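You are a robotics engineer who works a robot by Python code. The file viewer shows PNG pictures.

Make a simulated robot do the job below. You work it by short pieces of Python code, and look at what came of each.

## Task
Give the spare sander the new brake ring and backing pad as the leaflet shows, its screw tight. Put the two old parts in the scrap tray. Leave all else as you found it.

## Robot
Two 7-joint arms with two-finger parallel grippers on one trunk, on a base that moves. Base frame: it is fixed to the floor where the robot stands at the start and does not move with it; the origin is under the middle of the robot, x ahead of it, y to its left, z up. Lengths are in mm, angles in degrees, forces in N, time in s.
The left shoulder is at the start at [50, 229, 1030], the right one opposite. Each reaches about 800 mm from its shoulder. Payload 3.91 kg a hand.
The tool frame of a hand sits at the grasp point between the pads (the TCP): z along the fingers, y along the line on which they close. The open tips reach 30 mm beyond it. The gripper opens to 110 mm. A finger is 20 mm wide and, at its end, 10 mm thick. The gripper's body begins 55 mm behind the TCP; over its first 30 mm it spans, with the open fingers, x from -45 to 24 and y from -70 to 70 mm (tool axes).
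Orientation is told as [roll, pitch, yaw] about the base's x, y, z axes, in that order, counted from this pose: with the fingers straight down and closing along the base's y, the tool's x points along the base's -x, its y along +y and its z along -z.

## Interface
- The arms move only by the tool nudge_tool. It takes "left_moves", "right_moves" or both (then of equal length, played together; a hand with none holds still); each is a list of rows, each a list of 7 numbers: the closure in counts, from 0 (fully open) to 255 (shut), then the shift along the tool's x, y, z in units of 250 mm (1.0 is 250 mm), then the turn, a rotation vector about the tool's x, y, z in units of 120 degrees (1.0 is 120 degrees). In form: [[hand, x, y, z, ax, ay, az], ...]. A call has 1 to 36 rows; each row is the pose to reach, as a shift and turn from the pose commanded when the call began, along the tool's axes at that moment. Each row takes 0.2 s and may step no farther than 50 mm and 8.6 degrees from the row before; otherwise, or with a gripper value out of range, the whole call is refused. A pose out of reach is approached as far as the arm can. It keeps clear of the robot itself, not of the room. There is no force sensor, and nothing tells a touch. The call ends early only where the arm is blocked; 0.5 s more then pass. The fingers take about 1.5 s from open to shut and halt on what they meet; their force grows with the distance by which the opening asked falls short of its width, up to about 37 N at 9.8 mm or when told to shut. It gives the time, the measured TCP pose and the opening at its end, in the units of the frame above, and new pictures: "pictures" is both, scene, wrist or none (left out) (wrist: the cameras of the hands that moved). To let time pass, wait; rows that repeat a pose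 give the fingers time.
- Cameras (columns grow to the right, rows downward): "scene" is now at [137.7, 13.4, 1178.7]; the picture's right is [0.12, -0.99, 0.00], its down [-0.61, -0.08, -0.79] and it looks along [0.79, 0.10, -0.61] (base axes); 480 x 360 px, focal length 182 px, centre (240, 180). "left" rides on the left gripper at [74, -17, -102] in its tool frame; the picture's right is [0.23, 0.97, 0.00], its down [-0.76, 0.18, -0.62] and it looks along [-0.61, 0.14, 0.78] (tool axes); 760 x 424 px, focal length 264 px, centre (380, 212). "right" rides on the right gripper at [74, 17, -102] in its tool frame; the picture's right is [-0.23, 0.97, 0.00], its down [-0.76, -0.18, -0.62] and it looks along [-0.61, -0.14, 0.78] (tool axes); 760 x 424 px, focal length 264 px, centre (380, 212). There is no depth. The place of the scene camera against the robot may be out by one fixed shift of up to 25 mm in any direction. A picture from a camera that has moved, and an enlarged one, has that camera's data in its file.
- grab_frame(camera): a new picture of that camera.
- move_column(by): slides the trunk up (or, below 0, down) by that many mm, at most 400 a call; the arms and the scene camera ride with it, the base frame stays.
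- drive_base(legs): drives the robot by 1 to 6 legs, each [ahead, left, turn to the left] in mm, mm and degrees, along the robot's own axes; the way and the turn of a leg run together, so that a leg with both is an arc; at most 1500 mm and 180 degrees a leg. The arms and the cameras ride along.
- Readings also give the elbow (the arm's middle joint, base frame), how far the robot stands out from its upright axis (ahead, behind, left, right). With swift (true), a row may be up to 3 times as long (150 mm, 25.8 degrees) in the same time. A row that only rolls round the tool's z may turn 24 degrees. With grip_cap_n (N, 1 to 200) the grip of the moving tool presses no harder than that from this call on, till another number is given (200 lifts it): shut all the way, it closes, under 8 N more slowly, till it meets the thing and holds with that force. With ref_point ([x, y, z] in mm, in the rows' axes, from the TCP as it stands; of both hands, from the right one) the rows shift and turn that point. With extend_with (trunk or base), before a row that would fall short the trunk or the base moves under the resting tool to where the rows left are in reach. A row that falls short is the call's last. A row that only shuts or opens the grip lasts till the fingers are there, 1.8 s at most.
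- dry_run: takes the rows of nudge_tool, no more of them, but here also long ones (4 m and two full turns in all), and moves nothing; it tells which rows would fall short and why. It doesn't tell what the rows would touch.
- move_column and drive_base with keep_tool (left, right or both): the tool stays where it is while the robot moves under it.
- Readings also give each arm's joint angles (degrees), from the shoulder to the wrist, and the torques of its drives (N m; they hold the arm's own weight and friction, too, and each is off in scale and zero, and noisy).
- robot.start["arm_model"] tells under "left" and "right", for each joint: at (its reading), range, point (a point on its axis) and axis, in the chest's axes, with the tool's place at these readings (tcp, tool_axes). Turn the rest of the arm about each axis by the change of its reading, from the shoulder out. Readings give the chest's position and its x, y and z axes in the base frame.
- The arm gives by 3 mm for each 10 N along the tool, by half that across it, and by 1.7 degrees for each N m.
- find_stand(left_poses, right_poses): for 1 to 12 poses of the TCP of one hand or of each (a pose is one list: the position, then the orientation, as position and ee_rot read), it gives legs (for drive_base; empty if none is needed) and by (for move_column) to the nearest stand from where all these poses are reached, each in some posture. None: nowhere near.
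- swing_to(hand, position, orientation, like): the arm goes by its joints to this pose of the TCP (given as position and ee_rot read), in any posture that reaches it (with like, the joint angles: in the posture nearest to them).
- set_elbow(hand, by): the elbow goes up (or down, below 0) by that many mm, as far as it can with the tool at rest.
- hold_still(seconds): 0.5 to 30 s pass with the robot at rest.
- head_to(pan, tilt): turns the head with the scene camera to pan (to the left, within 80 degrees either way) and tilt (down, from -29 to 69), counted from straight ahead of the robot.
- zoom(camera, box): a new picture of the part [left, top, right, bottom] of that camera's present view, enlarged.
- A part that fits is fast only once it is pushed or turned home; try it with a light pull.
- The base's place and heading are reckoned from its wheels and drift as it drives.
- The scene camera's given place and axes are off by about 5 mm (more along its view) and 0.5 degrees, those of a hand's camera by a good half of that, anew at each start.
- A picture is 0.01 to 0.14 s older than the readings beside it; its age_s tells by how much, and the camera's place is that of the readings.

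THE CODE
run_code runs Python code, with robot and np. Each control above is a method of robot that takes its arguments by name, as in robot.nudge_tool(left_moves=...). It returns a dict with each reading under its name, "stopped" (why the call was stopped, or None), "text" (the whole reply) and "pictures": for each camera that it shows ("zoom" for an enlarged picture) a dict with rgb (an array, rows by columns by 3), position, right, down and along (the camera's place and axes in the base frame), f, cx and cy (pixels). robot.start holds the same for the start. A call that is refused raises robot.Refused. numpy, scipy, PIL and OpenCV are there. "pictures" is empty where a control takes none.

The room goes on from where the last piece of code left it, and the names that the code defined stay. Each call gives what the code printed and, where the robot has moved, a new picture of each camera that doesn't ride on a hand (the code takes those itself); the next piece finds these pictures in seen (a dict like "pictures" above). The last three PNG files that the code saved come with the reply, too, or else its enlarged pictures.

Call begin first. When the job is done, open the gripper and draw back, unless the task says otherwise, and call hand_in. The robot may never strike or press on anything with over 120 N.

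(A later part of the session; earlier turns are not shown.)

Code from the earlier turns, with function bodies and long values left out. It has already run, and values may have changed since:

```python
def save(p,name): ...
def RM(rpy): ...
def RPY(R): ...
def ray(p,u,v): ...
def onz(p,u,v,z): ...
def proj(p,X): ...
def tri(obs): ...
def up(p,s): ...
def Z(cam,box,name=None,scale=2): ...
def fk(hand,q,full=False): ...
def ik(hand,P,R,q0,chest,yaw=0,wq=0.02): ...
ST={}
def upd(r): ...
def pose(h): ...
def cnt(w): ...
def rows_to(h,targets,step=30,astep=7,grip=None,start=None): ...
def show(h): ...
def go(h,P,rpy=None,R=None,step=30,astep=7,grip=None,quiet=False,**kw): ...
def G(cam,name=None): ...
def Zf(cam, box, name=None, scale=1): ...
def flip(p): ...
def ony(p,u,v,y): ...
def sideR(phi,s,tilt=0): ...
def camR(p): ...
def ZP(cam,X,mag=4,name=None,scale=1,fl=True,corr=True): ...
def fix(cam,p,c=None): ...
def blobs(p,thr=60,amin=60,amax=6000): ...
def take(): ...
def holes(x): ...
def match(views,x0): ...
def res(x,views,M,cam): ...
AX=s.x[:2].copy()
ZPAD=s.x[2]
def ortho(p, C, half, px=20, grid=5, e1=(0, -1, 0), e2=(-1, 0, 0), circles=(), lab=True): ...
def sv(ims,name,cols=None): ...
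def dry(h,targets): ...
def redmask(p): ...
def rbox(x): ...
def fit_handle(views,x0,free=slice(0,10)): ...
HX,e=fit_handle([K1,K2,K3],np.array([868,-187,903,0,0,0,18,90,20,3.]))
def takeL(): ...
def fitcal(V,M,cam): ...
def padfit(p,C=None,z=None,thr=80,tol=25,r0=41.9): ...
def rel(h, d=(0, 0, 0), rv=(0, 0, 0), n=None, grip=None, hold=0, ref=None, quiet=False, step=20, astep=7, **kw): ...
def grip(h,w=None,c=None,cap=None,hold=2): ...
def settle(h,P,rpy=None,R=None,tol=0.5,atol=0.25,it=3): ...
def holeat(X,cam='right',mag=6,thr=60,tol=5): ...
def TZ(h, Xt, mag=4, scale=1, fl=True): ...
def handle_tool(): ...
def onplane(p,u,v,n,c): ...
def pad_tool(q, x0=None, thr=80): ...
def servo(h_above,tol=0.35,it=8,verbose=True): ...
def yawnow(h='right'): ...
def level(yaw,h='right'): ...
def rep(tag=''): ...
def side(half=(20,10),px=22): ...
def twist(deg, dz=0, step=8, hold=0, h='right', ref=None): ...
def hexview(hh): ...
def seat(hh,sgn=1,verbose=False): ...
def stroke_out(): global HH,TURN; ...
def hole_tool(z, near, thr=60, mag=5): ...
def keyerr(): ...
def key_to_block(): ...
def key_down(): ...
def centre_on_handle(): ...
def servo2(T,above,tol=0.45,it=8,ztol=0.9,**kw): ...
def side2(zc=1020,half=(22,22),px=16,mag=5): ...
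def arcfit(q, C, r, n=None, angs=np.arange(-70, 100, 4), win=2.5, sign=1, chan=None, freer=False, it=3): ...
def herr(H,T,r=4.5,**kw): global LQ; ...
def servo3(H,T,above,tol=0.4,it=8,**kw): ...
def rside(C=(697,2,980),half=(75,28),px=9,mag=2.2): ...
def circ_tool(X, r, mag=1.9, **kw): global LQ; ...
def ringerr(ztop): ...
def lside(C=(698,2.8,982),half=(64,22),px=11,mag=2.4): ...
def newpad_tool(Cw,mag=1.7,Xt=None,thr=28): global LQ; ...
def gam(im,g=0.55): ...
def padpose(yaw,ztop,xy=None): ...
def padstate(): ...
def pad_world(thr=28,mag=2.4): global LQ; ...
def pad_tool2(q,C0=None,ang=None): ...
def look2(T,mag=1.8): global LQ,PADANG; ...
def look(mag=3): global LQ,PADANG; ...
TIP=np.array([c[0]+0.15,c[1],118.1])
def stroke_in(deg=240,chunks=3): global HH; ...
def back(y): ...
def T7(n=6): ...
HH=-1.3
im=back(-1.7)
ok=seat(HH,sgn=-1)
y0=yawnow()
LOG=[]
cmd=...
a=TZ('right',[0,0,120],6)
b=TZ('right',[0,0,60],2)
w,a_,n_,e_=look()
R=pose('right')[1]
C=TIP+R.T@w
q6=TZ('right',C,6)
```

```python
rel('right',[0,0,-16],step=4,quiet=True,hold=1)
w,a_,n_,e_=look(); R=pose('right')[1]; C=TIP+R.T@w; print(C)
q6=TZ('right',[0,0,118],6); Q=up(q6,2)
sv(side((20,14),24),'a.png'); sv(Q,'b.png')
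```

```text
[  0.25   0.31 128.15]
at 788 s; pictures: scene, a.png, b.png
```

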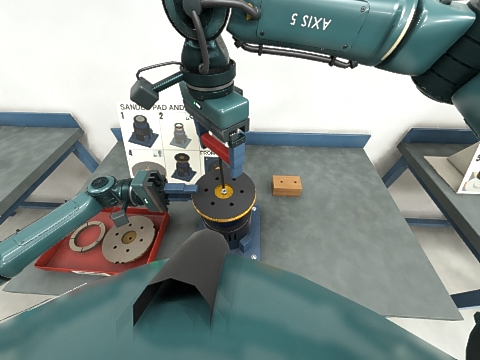

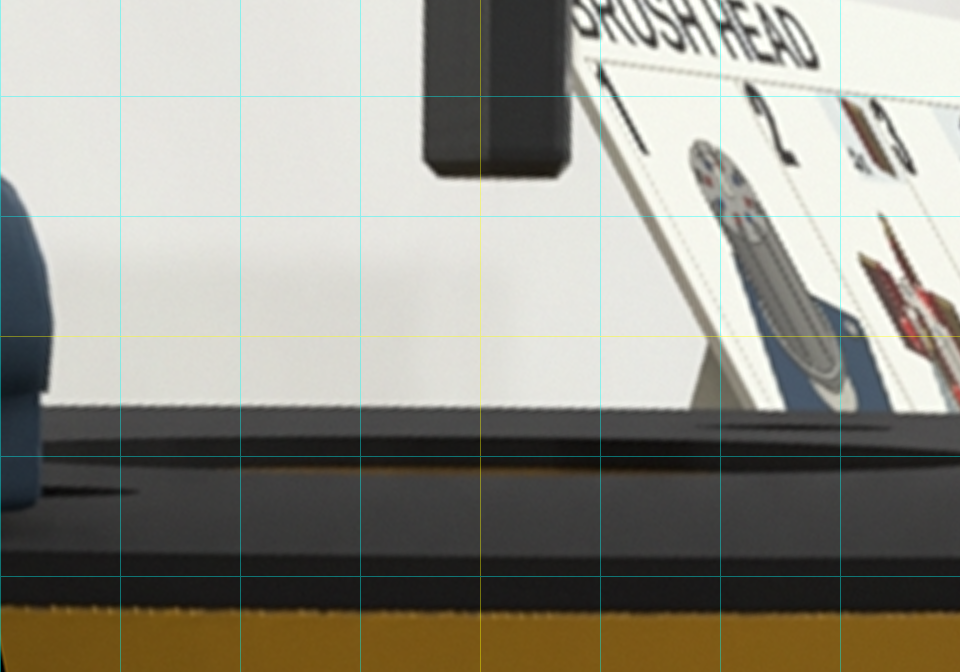

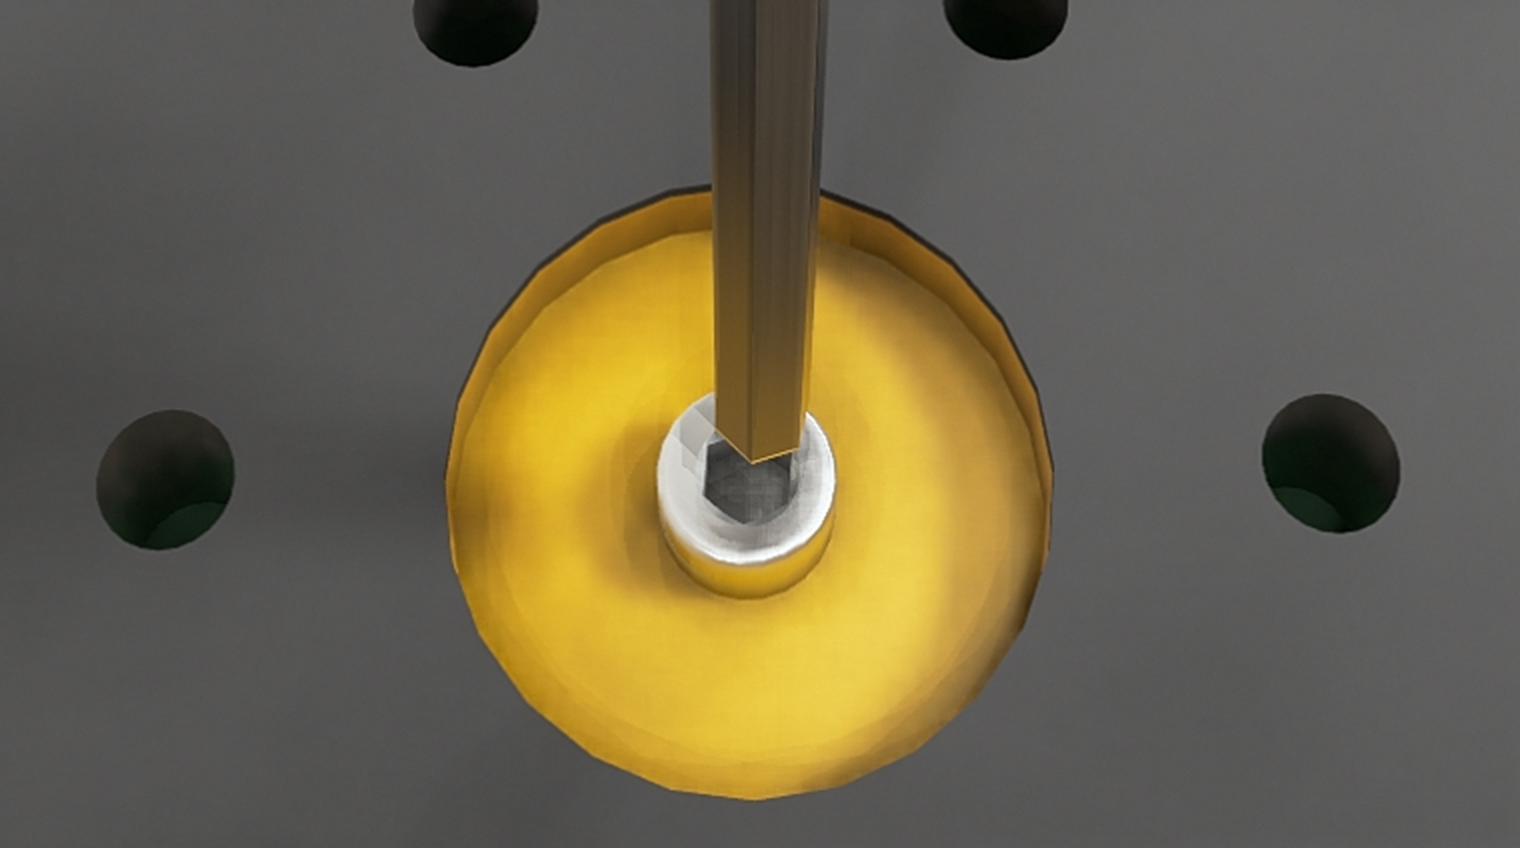

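```python
cs=np.array([onplane(Q,u,v,[0,0,1],116.0) for u,v in [(715,428),(752,463),(797,447)]]); c=cs[0]+cs[2]-cs[1]; print(cs,c)
dv=cs[2]-cs[0]; skew=np.degrees(np.arctan2(dv[1],dv[0]))-(-60); print('skew in tool frame',skew)
TIP=np.array([c[0]+0.15,c[1],116.7]); HH=-1.1
ya=-38.4+skew; print(ya); level(ya)
ok=seat(HH,sgn=-1); y0=yawnow(); cmd=0
if ok:
    for i in range(9):
        twist(-1.5,0,hold=1); cmd+=1.5; t7=T7(3); w,a_=rep('cmd %.1f lag %.1f T7 %.2f'%(cmd,cmd-(y0-yawnow()),t7))
        if t7>0.68: break
sv(TZ('right',[0,0,118],6),'a.png')
```

```text
[[  0.77   2.85 116.  ]
 [  3.65   0.91 116.  ]
 [  3.28  -2.33 116.  ]] [  0.41  -0.4  116.  ]
skew in tool frame -4.086198137468671
-42.48619813746867
 seated depth 4.77 w [-0.46 -0.    5.87] yaw -42.6 wig 0
cmd 1.5 lag 0.1 T7 0.01 yaw -44.0 w [-0.32 -0.01  5.77] pad 27.6 rp [0.4, -0.1] T [0.15, -0.19, 0.0] gw 90.1 L [698.0, 94.3, 994.0] 18.3
cmd 3.0 lag 0.1 T7 0.01 yaw -45.5 w [-0.35 -0.03  5.62] pad 27.6 rp [-0.2, 0.1] T [-0.22, -0.42, 0.0] gw 90.1 L [698.0, 94.3, 994.0] 18.3
cmd 4.5 lag 0.1 T7 -0.01 yaw -47.0 w [-0.32  0.04  5.9 ] pad 27.6 rp [0.0, 0.3] T [-0.11, -0.4, -0.04] gw 90.1 L [698.0, 94.3, 994.0] 18.3
cmd 6.0 lag 0.1 T7 0.01 yaw -48.5 w [-0.17 -0.19  5.8 ] pad 27.6 rp [0.1, -0.1] T [0.24, -0.45, -0.02] gw 90.1 L [698.0, 94.3, 994.0] 18.3
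cmd 7.5 lag 0.2 T7 0.03 yaw -49.9 w [-0.14 -0.27  5.65] pad 27.7 rp [0.0, -0.3] T [-0.01, -0.52, 0.02] gw 90.1 L [698.0, 94.3, 994.0] 18.3
cmd 9.0 lag 0.8 T7 0.28 yaw -50.8 w [-0.09 -0.28  5.69] pad 27.7 rp [0.1, -0.3] T [-0.34, -0.45, 0.26] gw 90.1 L [698.0, 94.3, 994.0] 18.3
cmd 10.5 lag 1.7 T7 0.68 yaw -51.4 w [ 0.16 -0.74  5.74] pad 27.6 rp [0.1, 0.0] T [0.03, -0.26, 0.68] gw 90.1 L [698.1, 94.3, 994.0] 18.3
at 801 s; pictures: scene, a.png
```

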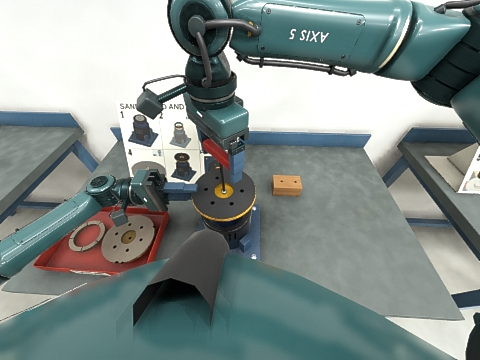

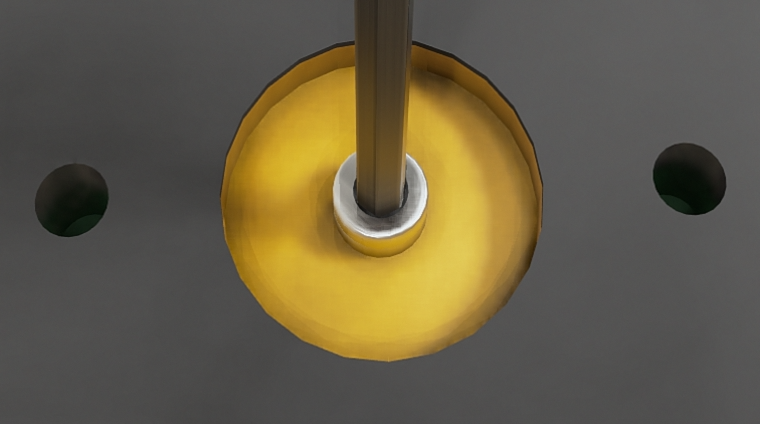

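```python
twist(6,hold=1); print(T7(3),yawnow())
rel('right',[0,0,8],step=2,quiet=True); rel('right',[0,0,25],step=5,quiet=True)
w,a_,n_,e_=look(); R=pose('right')[1]; C=TIP+R.T@w; print(w,a_)
q6=TZ('right',C,6); o=ortho(q6,C+[0,0,1.1],10,21,1,e1=R.T@[0,-1,0],e2=R.T@[-1,0,0],circles=(6.5,3.6))
grip('left',w=45); rel('left',[0,45,0],step=10)
rel('right',[0,0,15],quiet=True)
go('right',[869.3,-185.5,1165],[0,0,-6.2],quiet=True); go('right',[869.3,-185.5,975],[0,0,-6.2],quiet=True); level(-6.2); rel('right',[0,0,-18],step=6)
print(keyerr())
sv([o,TZ('right',[0,0,125],5,1)],'a.png')
```

```text
-0.04 -46.9
[  0.87  -0.82 -26.09] 27.671575645222955
left pos [698.1, 94.3, 993.7] rot [-90.2, -0.2, -0.1] w 45.6 q [15.0, 48.9, -34.7, 103.2, 140.5, -58.3, -3.8] chest [320.9, -26.9, 1222.5]
left pos [698.4, 139.3, 993.1] rot [-90.2, -0.2, -0.1] w 45.6 q [12.5, 53.0, -31.1, 99.9, 145.2, -64.5, -7.6] chest [321.7, -27.1, 1224.3]
right pos [871.1, -184.8, 955.8] rot [-0.1, -0.2, -6.4] w 90.1 q [82.8, 29.5, -92.5, 75.2, -94.9, 82.5, -126.8] chest [320.5, -26.9, 1223.3]
[-0.59 -0.01 -8.5 ]
at 814 s; pictures: scene, a.png
```

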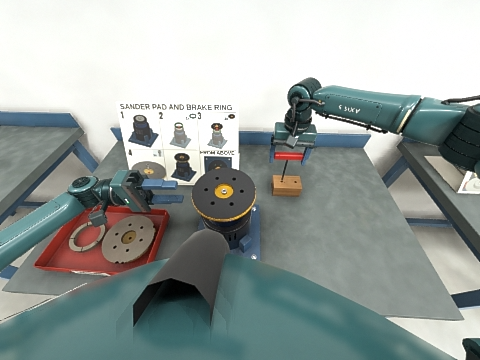

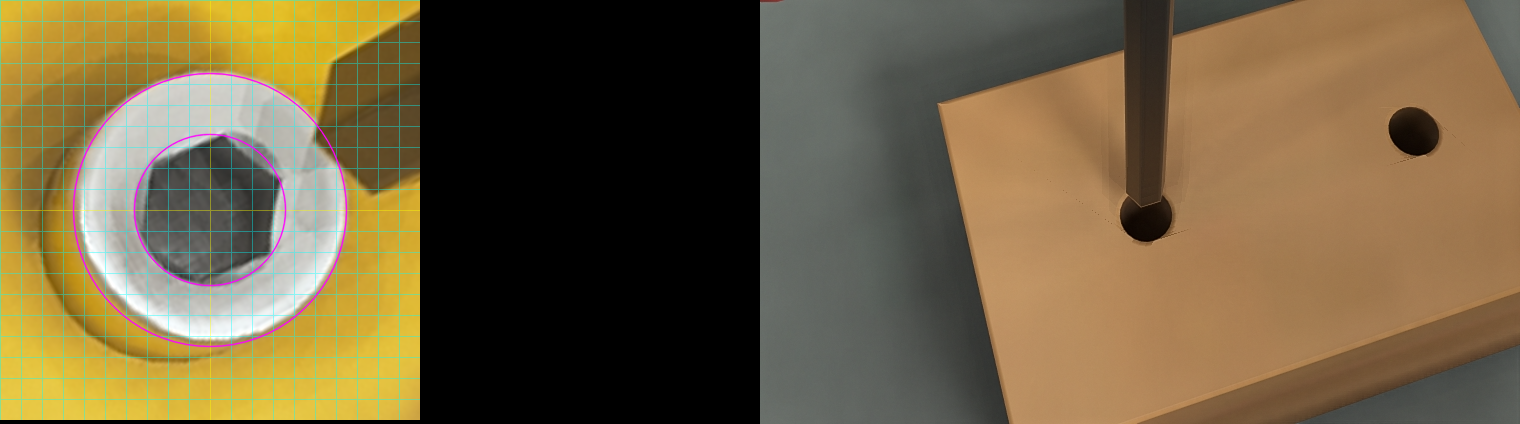

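```python
w=key_to_block()
for i in range(6):
    z=ST['right_position'][2]
    if z<906.5: break
    st=min(9,z-905.3); rel('right',[*(w[:2]*0.5),-st],step=3,quiet=True,hold=1); w=keyerr(); print(w,ST['right_position'],ST['right_joint torques'][:4])
    if st<3: break
grip('right',w=110); print(handle_tool())
rel('right',[0,0,75],step=15)
K9=ZP('right',[868,-195,870],3,None,2); print(fit_handle([K9],HX,free=[0,1,2,5])); sv(TZ('right',[0,0,100],2.2,1),'a.png')
```

```text
[-0.58 -0.02 -8.5 ]
[-0.13 -0.07 -3.4 ]
[0.73 0.07 0.1 ] [15.66, 0.27, 5.33, 0.4, -0.19, -0.16, 0.0]
[ 0.14 -1.17  1.9 ] [15.23, -0.7, 5.26, -0.14, -0.13, -0.11, -0.05]
[-0.17 -0.    5.4 ] [15.47, 0.23, 5.28, 0.03, -0.12, -0.16, -0.04]
[ 0.49 -0.71 14.9 ] [871.2, -183.7, 932.4] [15.47, -0.76, 5.23, 0.15]
[-0.34  0.08 23.8 ] [871.6, -186.1, 923.5] [15.6, -0.52, 5.25, 0.43]
[ 0.43  0.43 33.  ] [870.5, -185.2, 914.3] [15.65, 0.54, 5.07, 0.42]
[ 0.17 -0.42 40.  ] [870.7, -183.8, 907.3] [15.16, -0.64, 5.05, -0.02]
[-0.25  0.23 42.2 ] [869.6, -185.4, 905.1] [13.63, -0.71, 3.53, -0.09]
right pos [871.2, -185.5, 902.8] rot [-0.1, -0.2, -6.2] w 109.8 q [77.8, 27.9, -94.1, 71.6, -97.5, 77.2, -128.0] chest [320.5, -26.9, 1223.3]
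(array([ 7.19, -2.35,  1.29,  0.  ,  0.  , -4.  ]), np.float64(0.3598964172159708))
right pos [870.2, -185.6, 979.0] rot [-0.1, -0.3, -6.2] w 109.8 q [84.6, 30.2, -91.3, 76.5, -93.9, 84.9, -126.5] chest [320.3, -26.9, 1223.3]
(array([ 862.91, -188.2 ,  901.6 ,    0.08,    2.01,   -2.41,   17.46,
         90.26,   22.03,    4.61]), np.float64(0.30263566430414424))
at 824 s; pictures: scene, a.png
```

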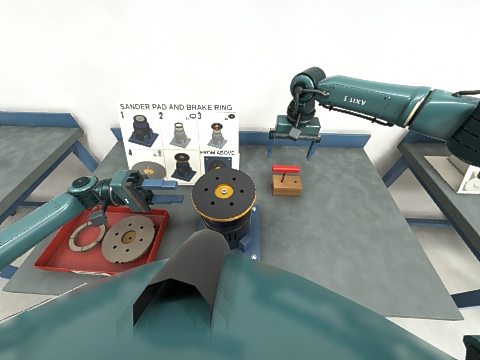

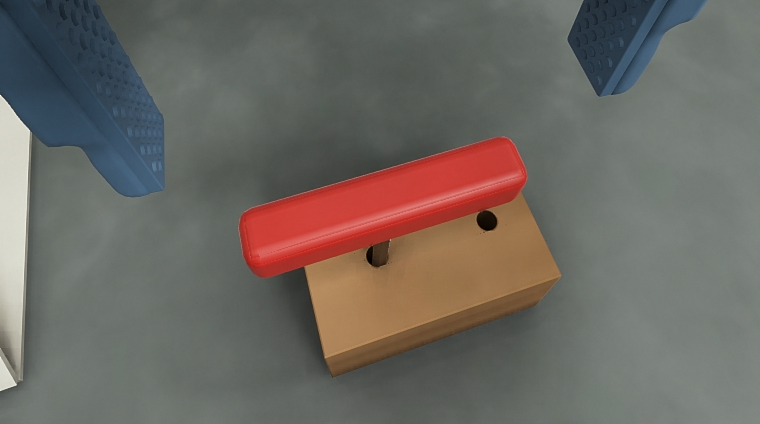

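```python
go('right',[860,-185,1090],[0,0,-10],quiet=True); go('right',[720,0,1100],[0,0,-10],quiet=True)
a=ZP('right',[*AX,ZPAD],2.2); print(look2([0,0,90],2.4))
go('left',[696,160,968],[-90,0,0],step=10,grip=0,quiet=True)
b=gam(lside((698,2.8,985),(85,30),6,1.9),0.7)
go('right',[640,-300,1120],[0,0,0],quiet=True)
go('left',[690,230,1040],[-55,0,0],quiet=True); go('left',[630,380,1080],[0,0,0],quiet=True)
upd(robot.hold_still(seconds=2)); show('left'); show('right')
sv([a,b],'a.png',1)
```

```text
(array([-21.82,  -0.46,  -4.33]), np.float64(27.66069762766691), 6, np.float64(0.4277042315565609))
left pos [628.3, 378.6, 1080.9] rot [-0.4, 0.3, -0.5] w 110.0 q [29.8, 99.9, -25.3, 124.6, 100.3, -89.2, 28.6] chest [320.6, -26.9, 1223.9]
right pos [641.1, -299.8, 1124.2] rot [-0.1, 0.0, -0.3] w 109.8 q [96.2, 73.1, -76.7, 131.9, -75.6, 103.0, -118.5] chest [320.6, -26.9, 1223.9]
at 837 s; pictures: scene, a.png
```

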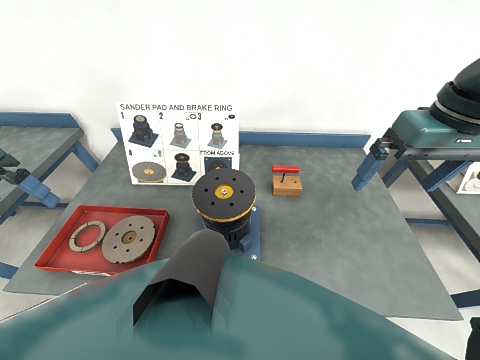

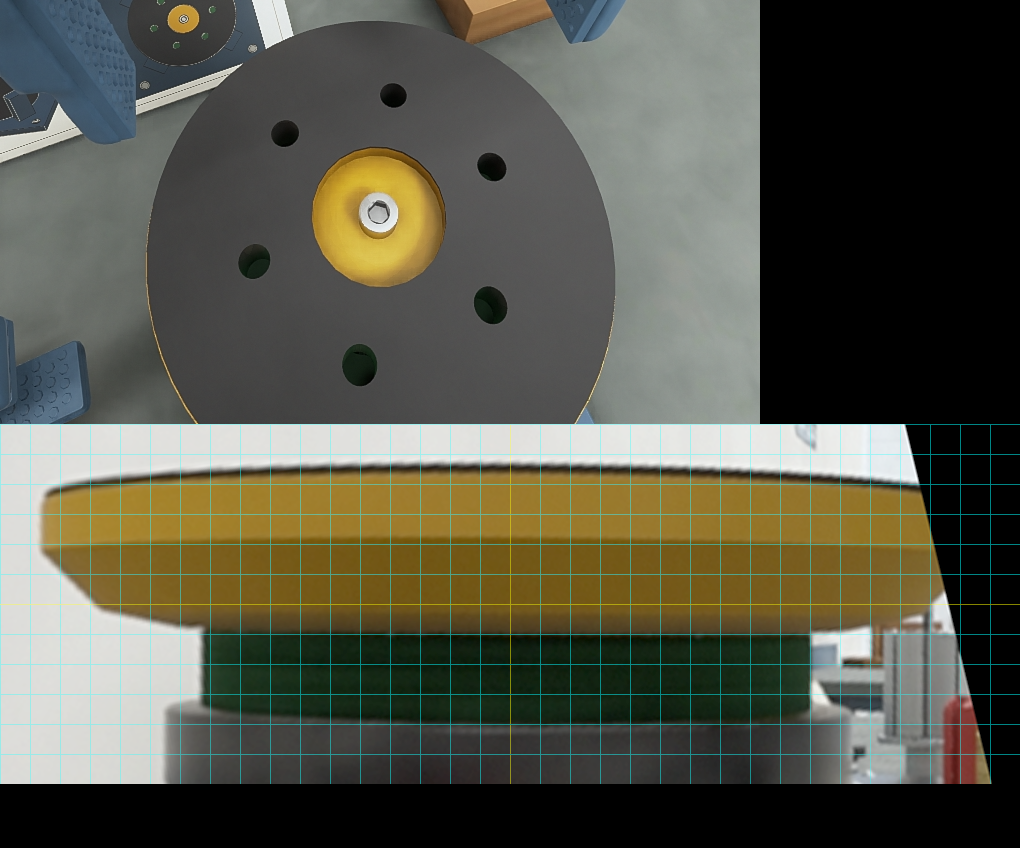

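```python
r=upd(robot.drive_base(legs=[[-200,0,0]])); upd(robot.hold_still(seconds=2))
Z('scene',[70,75,340,255],'a.png')
```

```text
at 841 s; pictures: scene, a.png
```

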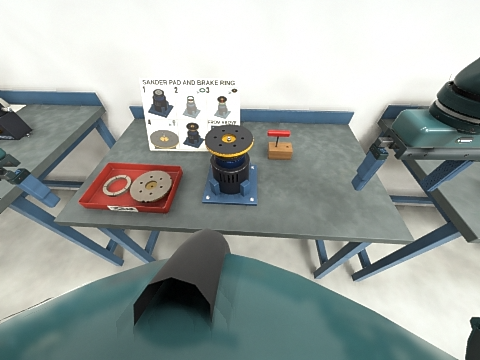

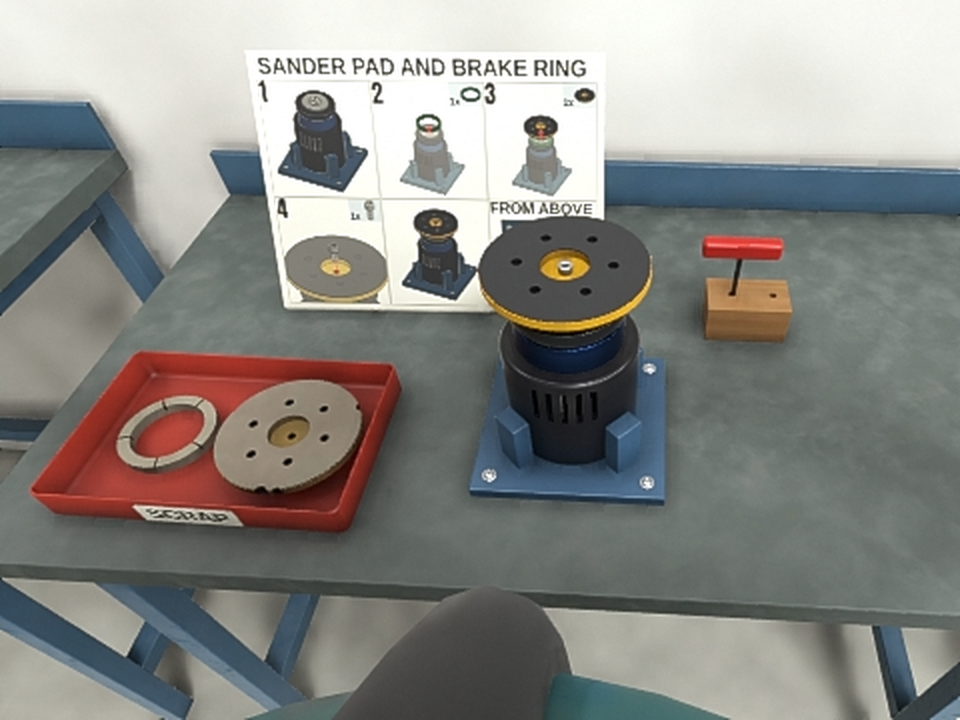

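Request:
hand_in()

```text
Handed in.
```

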